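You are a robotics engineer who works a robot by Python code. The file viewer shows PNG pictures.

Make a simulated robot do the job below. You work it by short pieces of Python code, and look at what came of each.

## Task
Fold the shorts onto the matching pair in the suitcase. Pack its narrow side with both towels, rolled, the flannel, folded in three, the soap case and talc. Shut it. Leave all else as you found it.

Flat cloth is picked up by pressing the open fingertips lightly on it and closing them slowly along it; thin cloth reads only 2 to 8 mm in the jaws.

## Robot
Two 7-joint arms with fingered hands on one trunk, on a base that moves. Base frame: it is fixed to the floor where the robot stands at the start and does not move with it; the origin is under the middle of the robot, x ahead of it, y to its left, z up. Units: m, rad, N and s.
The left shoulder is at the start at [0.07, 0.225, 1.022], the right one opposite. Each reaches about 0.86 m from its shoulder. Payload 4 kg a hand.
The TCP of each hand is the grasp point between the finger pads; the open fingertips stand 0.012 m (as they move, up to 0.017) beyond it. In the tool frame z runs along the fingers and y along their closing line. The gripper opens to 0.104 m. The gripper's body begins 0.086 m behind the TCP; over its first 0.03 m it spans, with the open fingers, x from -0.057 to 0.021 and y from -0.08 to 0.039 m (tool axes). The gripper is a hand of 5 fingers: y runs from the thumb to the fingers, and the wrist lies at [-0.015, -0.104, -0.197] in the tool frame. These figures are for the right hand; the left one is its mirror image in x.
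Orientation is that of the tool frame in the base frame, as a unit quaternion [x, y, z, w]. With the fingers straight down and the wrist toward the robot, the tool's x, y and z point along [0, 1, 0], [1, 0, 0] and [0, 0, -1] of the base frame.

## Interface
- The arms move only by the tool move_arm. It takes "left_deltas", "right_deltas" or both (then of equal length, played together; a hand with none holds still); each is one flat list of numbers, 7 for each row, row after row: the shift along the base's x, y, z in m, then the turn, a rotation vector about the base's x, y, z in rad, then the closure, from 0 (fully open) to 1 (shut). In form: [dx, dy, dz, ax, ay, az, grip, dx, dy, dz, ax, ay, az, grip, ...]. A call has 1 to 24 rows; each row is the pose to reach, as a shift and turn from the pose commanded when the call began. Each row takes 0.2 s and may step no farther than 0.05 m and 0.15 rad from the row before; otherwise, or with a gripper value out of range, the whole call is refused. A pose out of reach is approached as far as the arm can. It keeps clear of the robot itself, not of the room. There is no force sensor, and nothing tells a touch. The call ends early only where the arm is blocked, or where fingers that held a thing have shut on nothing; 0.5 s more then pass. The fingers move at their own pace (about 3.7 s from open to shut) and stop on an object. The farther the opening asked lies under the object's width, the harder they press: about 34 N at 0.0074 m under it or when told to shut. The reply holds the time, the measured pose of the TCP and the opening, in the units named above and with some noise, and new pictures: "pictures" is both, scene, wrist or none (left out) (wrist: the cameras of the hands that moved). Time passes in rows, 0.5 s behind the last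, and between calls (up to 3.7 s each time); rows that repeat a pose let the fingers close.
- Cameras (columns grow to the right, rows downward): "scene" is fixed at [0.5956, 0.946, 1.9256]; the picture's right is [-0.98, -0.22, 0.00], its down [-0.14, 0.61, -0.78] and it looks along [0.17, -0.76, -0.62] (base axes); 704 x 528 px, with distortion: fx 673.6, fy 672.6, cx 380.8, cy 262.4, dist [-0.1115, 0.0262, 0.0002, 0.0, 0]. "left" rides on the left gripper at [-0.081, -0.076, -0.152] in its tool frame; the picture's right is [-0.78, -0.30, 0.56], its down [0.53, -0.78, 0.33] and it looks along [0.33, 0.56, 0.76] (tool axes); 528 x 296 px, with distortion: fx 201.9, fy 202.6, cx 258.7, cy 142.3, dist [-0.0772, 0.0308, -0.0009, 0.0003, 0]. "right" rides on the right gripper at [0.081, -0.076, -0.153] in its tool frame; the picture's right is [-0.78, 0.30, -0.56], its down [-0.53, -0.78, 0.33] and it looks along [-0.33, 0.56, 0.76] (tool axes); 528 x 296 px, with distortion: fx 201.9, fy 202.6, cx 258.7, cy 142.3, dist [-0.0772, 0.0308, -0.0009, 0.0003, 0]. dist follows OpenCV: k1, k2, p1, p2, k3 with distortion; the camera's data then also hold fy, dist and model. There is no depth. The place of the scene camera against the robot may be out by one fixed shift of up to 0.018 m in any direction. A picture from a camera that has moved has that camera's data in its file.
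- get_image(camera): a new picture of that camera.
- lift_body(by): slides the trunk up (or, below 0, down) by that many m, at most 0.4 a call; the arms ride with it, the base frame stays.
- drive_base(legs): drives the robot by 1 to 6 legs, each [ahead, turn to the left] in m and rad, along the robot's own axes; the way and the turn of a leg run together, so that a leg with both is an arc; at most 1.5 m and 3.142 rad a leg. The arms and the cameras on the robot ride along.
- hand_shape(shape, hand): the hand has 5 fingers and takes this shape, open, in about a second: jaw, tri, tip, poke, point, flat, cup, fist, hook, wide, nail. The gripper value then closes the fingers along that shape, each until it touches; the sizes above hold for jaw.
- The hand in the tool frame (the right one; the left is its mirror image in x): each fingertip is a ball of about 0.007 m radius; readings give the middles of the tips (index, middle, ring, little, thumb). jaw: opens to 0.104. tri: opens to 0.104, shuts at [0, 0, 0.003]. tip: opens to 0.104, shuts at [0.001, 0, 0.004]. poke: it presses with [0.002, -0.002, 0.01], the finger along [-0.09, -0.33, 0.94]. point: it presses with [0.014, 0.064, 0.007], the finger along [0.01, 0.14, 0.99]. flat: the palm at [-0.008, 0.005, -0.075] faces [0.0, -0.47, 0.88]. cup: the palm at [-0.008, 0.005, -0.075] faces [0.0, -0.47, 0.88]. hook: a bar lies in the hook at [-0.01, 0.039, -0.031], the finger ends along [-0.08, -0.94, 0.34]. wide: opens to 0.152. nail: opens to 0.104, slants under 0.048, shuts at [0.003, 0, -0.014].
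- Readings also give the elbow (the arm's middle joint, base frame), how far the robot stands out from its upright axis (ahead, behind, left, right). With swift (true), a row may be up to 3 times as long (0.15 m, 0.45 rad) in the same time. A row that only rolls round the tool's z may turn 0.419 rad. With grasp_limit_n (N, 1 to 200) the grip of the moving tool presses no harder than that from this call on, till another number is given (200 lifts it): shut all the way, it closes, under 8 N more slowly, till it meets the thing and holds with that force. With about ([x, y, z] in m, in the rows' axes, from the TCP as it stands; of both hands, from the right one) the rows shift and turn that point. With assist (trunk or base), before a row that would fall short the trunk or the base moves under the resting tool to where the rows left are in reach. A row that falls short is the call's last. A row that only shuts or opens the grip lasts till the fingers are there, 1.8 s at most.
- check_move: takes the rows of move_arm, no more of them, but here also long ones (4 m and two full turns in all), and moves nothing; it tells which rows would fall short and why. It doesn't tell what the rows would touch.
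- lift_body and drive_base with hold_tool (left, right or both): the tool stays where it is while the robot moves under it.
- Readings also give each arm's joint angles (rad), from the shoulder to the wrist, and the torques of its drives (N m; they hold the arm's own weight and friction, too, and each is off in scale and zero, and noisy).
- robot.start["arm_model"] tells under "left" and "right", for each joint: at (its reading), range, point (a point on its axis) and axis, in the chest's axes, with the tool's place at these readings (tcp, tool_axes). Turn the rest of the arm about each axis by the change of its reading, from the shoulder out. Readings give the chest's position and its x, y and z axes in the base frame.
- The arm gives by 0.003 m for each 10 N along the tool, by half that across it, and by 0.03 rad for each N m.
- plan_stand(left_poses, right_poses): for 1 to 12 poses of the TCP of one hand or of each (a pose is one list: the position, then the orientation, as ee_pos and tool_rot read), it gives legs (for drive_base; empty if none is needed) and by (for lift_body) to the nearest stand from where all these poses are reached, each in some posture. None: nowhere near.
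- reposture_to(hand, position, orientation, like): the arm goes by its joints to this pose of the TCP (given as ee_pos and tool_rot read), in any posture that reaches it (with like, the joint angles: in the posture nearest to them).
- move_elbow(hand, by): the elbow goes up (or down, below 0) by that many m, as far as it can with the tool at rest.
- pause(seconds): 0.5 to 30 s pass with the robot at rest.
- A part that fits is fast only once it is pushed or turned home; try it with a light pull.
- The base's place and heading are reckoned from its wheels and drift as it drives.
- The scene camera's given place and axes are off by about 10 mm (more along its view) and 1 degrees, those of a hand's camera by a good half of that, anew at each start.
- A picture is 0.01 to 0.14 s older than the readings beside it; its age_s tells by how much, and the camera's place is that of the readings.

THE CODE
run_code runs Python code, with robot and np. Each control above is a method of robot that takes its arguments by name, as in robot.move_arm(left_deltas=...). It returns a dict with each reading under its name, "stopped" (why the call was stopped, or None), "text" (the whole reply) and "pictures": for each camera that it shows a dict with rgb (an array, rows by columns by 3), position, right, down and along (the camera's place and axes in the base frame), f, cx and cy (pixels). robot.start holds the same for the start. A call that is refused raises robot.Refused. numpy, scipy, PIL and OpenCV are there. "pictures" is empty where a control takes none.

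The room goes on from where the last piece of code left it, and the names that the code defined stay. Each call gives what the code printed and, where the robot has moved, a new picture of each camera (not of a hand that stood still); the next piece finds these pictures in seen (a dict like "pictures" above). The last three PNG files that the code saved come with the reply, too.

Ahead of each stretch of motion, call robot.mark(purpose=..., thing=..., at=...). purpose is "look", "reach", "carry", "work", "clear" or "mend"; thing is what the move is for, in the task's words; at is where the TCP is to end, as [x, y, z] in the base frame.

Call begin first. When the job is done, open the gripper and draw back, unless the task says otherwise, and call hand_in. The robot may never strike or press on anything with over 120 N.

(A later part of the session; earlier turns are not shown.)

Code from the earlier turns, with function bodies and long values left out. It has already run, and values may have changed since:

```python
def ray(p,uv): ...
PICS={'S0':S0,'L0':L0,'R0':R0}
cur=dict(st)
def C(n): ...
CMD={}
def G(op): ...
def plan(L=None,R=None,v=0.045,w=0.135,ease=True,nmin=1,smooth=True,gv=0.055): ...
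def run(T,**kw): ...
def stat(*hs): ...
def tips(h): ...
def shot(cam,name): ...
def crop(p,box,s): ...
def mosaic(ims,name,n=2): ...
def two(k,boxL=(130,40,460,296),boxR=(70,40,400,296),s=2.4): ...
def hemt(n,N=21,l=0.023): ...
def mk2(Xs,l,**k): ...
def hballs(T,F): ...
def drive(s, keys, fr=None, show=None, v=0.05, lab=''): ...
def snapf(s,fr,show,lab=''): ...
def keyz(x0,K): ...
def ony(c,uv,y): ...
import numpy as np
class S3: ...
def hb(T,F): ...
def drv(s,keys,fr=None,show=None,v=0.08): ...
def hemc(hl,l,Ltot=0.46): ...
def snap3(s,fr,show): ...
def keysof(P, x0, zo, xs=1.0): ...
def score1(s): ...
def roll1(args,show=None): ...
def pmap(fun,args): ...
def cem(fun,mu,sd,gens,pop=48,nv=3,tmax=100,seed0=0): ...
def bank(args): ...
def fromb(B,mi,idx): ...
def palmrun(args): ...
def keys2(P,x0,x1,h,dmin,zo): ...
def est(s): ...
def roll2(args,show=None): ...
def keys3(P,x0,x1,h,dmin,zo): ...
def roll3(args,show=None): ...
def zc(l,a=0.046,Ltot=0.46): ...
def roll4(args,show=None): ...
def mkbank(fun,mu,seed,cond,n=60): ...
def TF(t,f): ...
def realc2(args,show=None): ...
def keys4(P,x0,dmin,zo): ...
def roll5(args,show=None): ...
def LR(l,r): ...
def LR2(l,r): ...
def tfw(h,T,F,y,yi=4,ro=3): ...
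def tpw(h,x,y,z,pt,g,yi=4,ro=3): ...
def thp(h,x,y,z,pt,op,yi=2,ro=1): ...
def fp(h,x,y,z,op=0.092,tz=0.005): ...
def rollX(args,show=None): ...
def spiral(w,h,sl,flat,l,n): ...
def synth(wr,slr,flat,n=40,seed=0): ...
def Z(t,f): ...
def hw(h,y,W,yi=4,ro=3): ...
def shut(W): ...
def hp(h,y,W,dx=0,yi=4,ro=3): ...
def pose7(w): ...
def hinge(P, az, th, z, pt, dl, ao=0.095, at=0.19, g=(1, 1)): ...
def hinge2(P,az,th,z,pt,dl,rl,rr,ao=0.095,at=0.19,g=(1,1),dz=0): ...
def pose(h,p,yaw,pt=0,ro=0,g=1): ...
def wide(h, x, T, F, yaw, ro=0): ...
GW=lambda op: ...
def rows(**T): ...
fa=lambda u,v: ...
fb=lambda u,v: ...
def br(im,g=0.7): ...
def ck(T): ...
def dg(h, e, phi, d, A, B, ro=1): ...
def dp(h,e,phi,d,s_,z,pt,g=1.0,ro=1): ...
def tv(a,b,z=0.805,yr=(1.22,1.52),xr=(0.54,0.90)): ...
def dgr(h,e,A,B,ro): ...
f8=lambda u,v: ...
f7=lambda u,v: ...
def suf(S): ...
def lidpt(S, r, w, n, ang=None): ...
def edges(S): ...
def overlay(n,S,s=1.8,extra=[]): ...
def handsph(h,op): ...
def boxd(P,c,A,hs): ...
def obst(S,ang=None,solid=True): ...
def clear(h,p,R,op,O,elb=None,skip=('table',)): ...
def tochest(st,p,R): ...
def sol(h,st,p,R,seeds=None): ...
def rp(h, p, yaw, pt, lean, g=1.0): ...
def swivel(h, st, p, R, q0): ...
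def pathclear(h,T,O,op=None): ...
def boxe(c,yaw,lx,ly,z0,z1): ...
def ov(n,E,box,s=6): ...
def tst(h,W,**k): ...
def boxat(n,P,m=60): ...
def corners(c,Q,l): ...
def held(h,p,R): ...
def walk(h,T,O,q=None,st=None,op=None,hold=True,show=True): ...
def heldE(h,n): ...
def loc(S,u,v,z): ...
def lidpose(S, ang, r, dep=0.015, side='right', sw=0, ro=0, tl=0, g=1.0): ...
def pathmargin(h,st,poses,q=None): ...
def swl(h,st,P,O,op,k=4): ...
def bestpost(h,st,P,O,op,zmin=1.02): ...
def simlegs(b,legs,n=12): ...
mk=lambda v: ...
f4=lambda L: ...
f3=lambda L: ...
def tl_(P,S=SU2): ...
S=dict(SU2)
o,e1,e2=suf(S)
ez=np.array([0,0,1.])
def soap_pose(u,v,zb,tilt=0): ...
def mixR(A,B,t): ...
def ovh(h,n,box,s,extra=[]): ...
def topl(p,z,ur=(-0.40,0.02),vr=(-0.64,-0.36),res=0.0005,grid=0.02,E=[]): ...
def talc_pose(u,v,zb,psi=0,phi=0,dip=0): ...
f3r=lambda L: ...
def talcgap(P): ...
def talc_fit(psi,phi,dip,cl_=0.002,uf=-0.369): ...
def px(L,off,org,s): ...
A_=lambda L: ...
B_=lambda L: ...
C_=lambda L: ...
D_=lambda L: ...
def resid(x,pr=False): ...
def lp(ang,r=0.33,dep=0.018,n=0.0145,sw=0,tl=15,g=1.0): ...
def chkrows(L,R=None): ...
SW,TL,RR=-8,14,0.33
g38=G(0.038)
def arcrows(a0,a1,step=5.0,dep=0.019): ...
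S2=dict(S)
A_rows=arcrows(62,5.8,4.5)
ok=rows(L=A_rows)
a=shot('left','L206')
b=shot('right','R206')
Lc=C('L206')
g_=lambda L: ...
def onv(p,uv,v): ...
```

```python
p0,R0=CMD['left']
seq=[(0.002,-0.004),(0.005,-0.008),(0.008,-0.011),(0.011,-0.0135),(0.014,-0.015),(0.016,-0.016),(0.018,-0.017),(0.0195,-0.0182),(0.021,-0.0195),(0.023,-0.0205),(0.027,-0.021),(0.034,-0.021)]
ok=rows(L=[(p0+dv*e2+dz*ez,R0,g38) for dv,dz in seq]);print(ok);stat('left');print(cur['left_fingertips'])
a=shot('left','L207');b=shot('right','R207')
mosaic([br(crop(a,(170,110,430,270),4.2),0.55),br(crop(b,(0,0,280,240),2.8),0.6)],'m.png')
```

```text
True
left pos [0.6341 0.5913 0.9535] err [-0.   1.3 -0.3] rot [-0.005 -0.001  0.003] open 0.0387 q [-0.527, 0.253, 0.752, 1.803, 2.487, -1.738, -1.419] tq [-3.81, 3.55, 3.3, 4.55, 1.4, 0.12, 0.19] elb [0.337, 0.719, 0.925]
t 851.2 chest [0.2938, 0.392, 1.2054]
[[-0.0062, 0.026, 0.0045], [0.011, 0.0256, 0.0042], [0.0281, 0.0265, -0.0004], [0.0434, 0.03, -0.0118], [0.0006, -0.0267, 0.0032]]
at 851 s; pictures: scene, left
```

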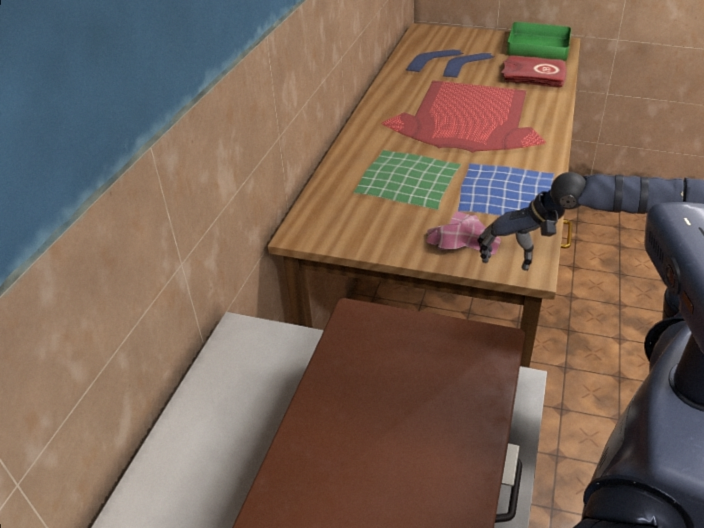

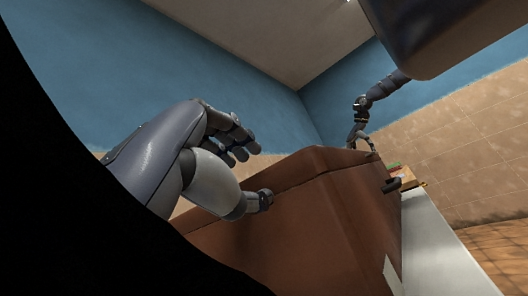

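View /workdir/runs/start0/m.png

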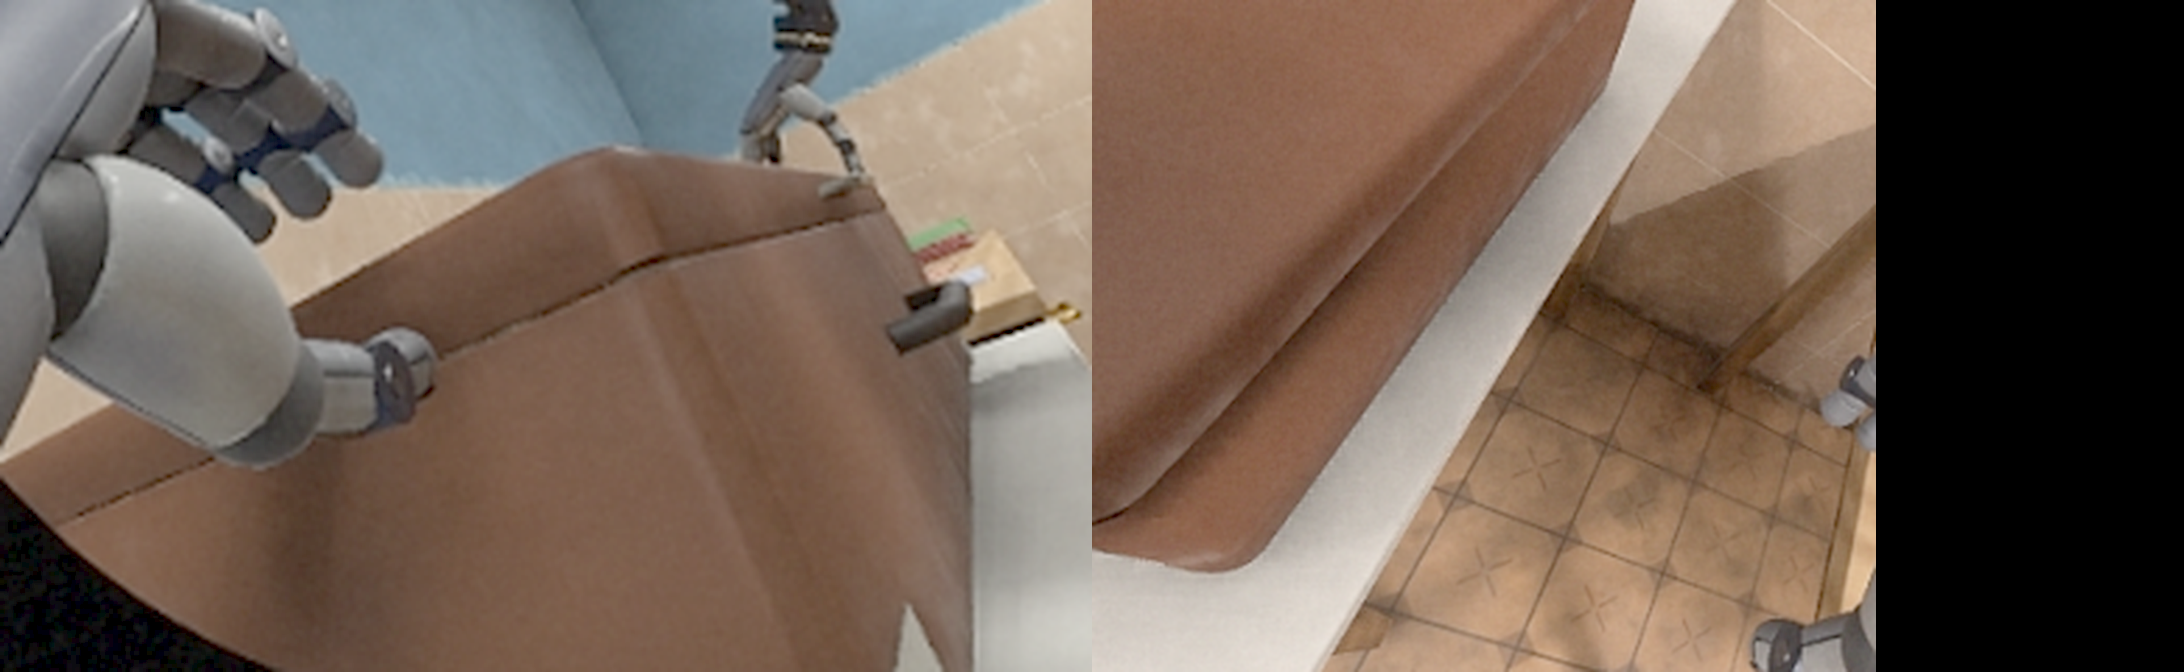

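```python
p0,R0=CMD['left'];Rend=rp('left',(0,0,0),-45,30,0)[1]
Lw=[(p0+0.03*e2+[0,0,0.02],mixR(R0,Rend,0.08),G(0.055)),(p0+0.12*e2+[-0.01,0,0.11],mixR(R0,Rend,0.5),0.0)]
pr_,Rr_=CMD['right'];Rw=[(pr_,Rr_,G(0.08)),(pr_,Rr_,0.0)]
T=plan(L=Lw,R=Rw,v=0.035,w=0.11);Sc=dict(S);Sc['ang']=0;Oc=obst(Sc);walk('left',T,Oc,hold=False);t=ck(T)['text'];print(t[:200])
if 'every row is in reach' in t:
    robot.mark(purpose='clear',thing='suitcase lid',at=Lw[-1][0].round(3).tolist())
    print(run(T));stat()
a,b=two(208,(0,0,528,296),(0,0,528,296),1.7);s=shot('scene','S208')
print([n for n in PICS if PICS[n].get('cam')=='scene'][:5])
s0=robot.start['pictures']['scene']
mosaic([br(crop(s0,(0,0,704,528),1.35),0.8),br(crop(s,(0,0,704,528),1.35),0.8)],'m2.png')
```

```text
[0.635 0.595 0.957] 0.28 1.81 [0.34 0.72 0.93] {'case': 0.018, 'lid': 0.018, 'wall': 0.578, 'table': 0.062} 
[0.636 0.604 0.963] 0.29 1.82 [0.33 0.73 0.93] {'case': 0.03, 'lid': 0.029, 'wall': 0.577, 'table': 0.072} 
[0.637 0.614 0.969] 0.3 1.83 [0.33 0.73 0.94] {'case': 0.041, 'lid': 0.04, 'wall': 0.577, 'table': 0.084} 
[0.637 0.624 0.977] 0.32 1.85 [0.33 0.74 0.94] {'case': 0.053, 'lid': 0.051, 'wall': 0.578, 'table': 0.097} 
[0.637 0.634 0.985] 0.34 1.88 [0.32 0.75 0.95] {'case': 0.066, 'lid': 0.063, 'wall': 0.579, 'table': 0.11} 
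[0.637 0.644 0.994] 0.35 1.9 [0.32 0.75 0.95] {'case': 0.08, 'lid': 0.075, 'wall': 0.58, 'table': 0.125} 
[0.637 0.654 1.003] 0.34 1.93 [0.31 0.76 0.96] {'case': 0.093, 'lid': 0.087, 'wall': 0.58, 'table': 0.14} 
[0.637 0.664 1.013] 0.34 1.95 [0.31 0.77 0.97] {'case': 0.108, 'lid': 0.1, 'wall': 0.581, 'table': 0.156} 
[0.637 0.674 1.023] 0.34 1.97 [0.3  0.77 0.98] {'case': 0.122, 'lid': 0.114, 'wall': 0.582, 'table': 0.171} 
[0.636 0.684 1.034] 0.34 1.98 [0.3  0.78 0.99] {'case': 0.138, 'lid': 0.128, 'wall': 0.582, 'table': 0.18} 
[0.636 0.694 1.045] 0.34 2.0 [0.3  0.79 0.99] {'case': 0.153, 'lid': 0.143, 'wall': 0.582, 'table': 0.191} 
[0.636 0.704 1.057] 0.32 2.01 [0.29 0.79 1.  ] {'case': 0.169, 'lid': 0.158, 'wall': 0.582, 'table': 0.202} 
[0.635 0.709 1.064] 0.31 2.01 [0.29 0.8  1.01] {'case': 0.178, 'lid': 0.166, 'wall': 0.582, 'table': 0.208} 
every row is in reach
left fingertips at the last pose, as now bent (base frame): [[0.639, 0.691, 1.082], [0.655, 0.698, 1.08], [0.67, 0.707, 1.081], [0.681, 0.722, 1.088], [0.627, 0.722, 1.041]]
righ
True
left pos [0.6354 0.7099 1.0638] err [0.1 0.4 0. ] rot [-0.004  0.003 -0.001] open 0.1037 q [-0.789, 0.41, 1.344, 2.009, 2.498, -1.553, -1.054] tq [-6.9, 3.63, 5.19, 2.95, 1.51, 0.5, 0.14] elb [0.3, 0.79, 0.994]
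right pos [ 0.5597 -0.2088  0.9804] err [-0.3  1.2  0.4] rot [ 0.     0.003 -0.002] open 0.097 q [1.368, 1.667, -1.471, 1.92, 1.475, -0.831, 0.134] tq [5.59, 2.82, 5.61, 0.98, -0.06, 0.87, -0.06] elb [0.151, -0.148, 1.21]
t 854.3 chest [0.2938, 0.3919, 1.2052]
['S0', 'S1', 'S2', 'S147', 'S149']
at 855 s; pictures: scene, right, left, m.png, m2.png
```

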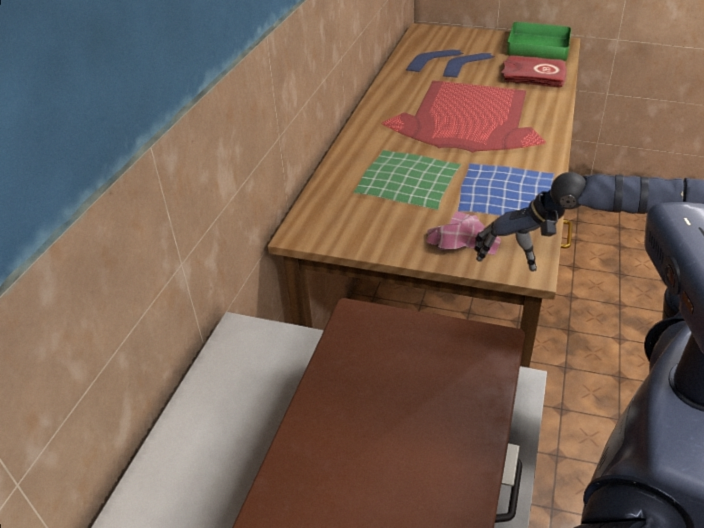

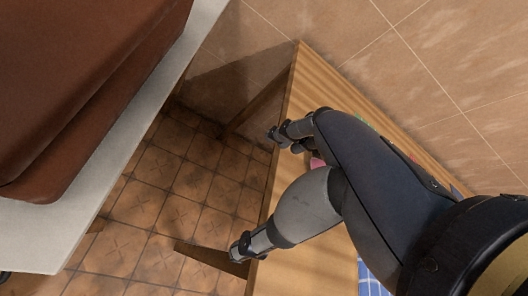

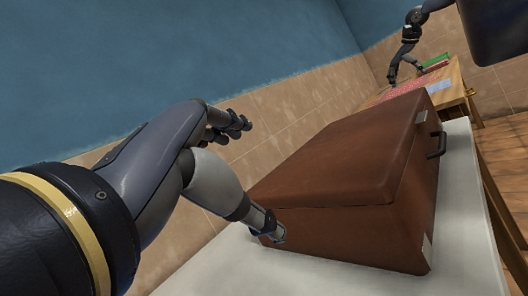

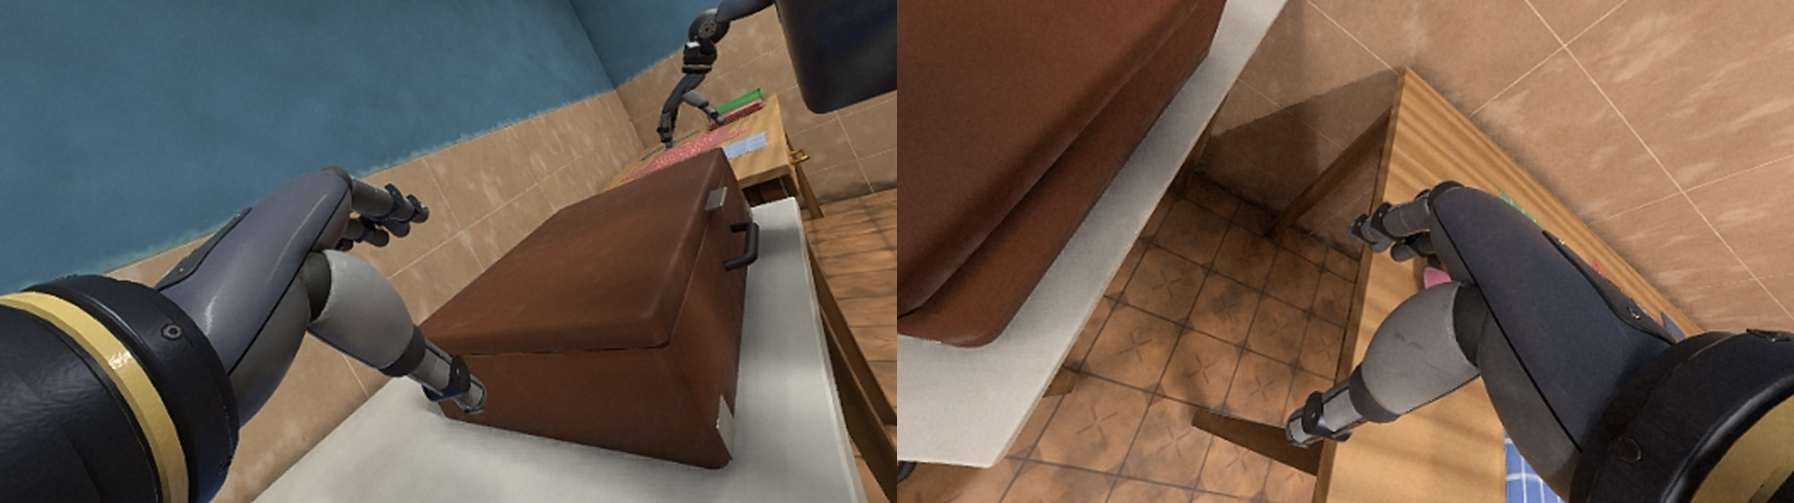

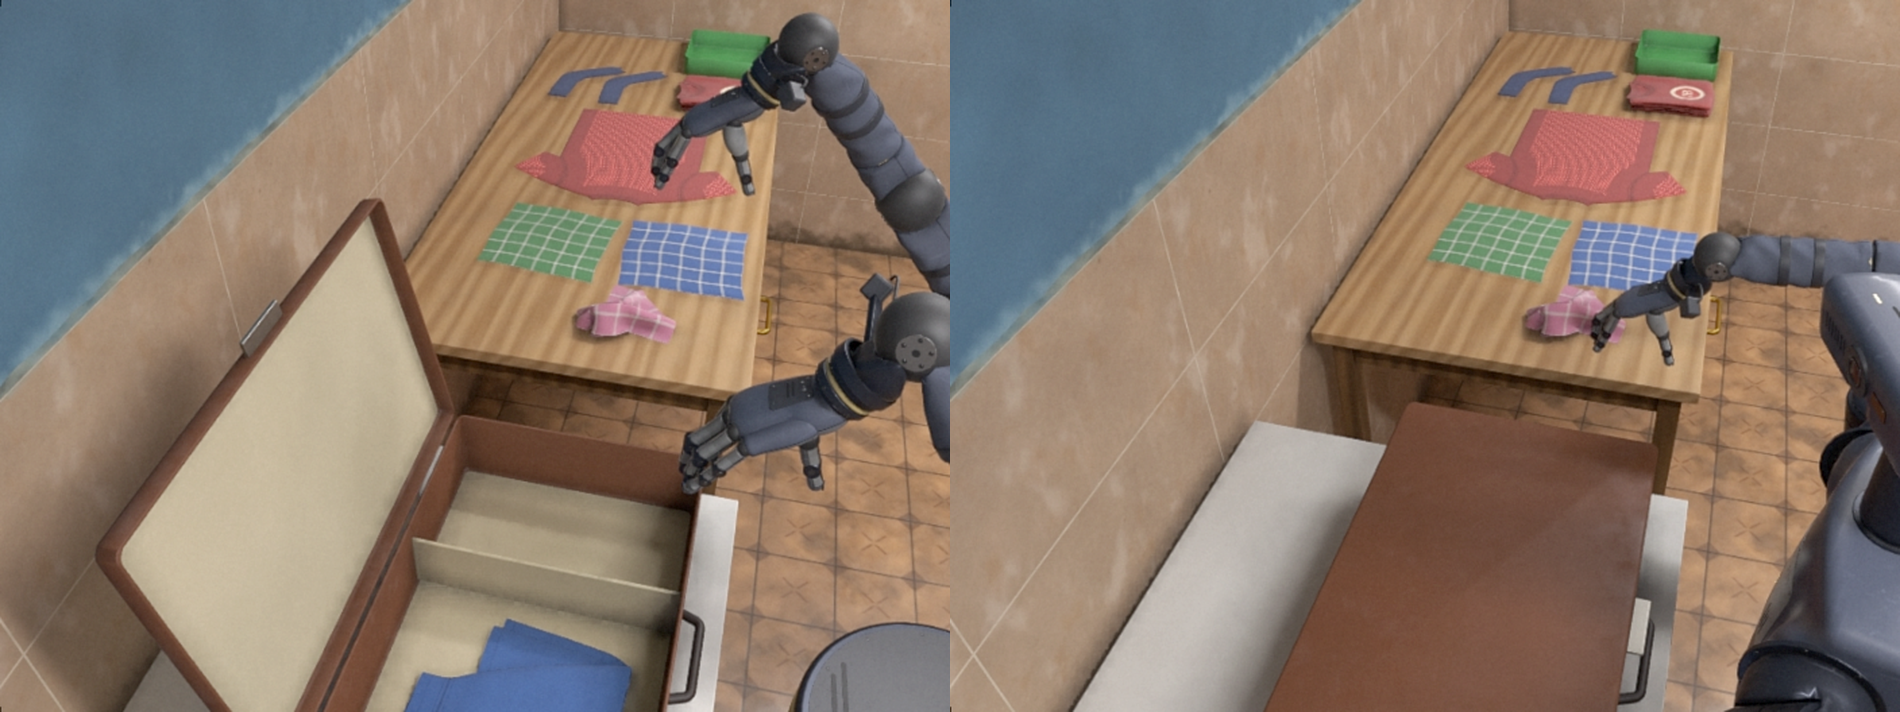

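Request:
hand_in()

```text
Handed in.
```

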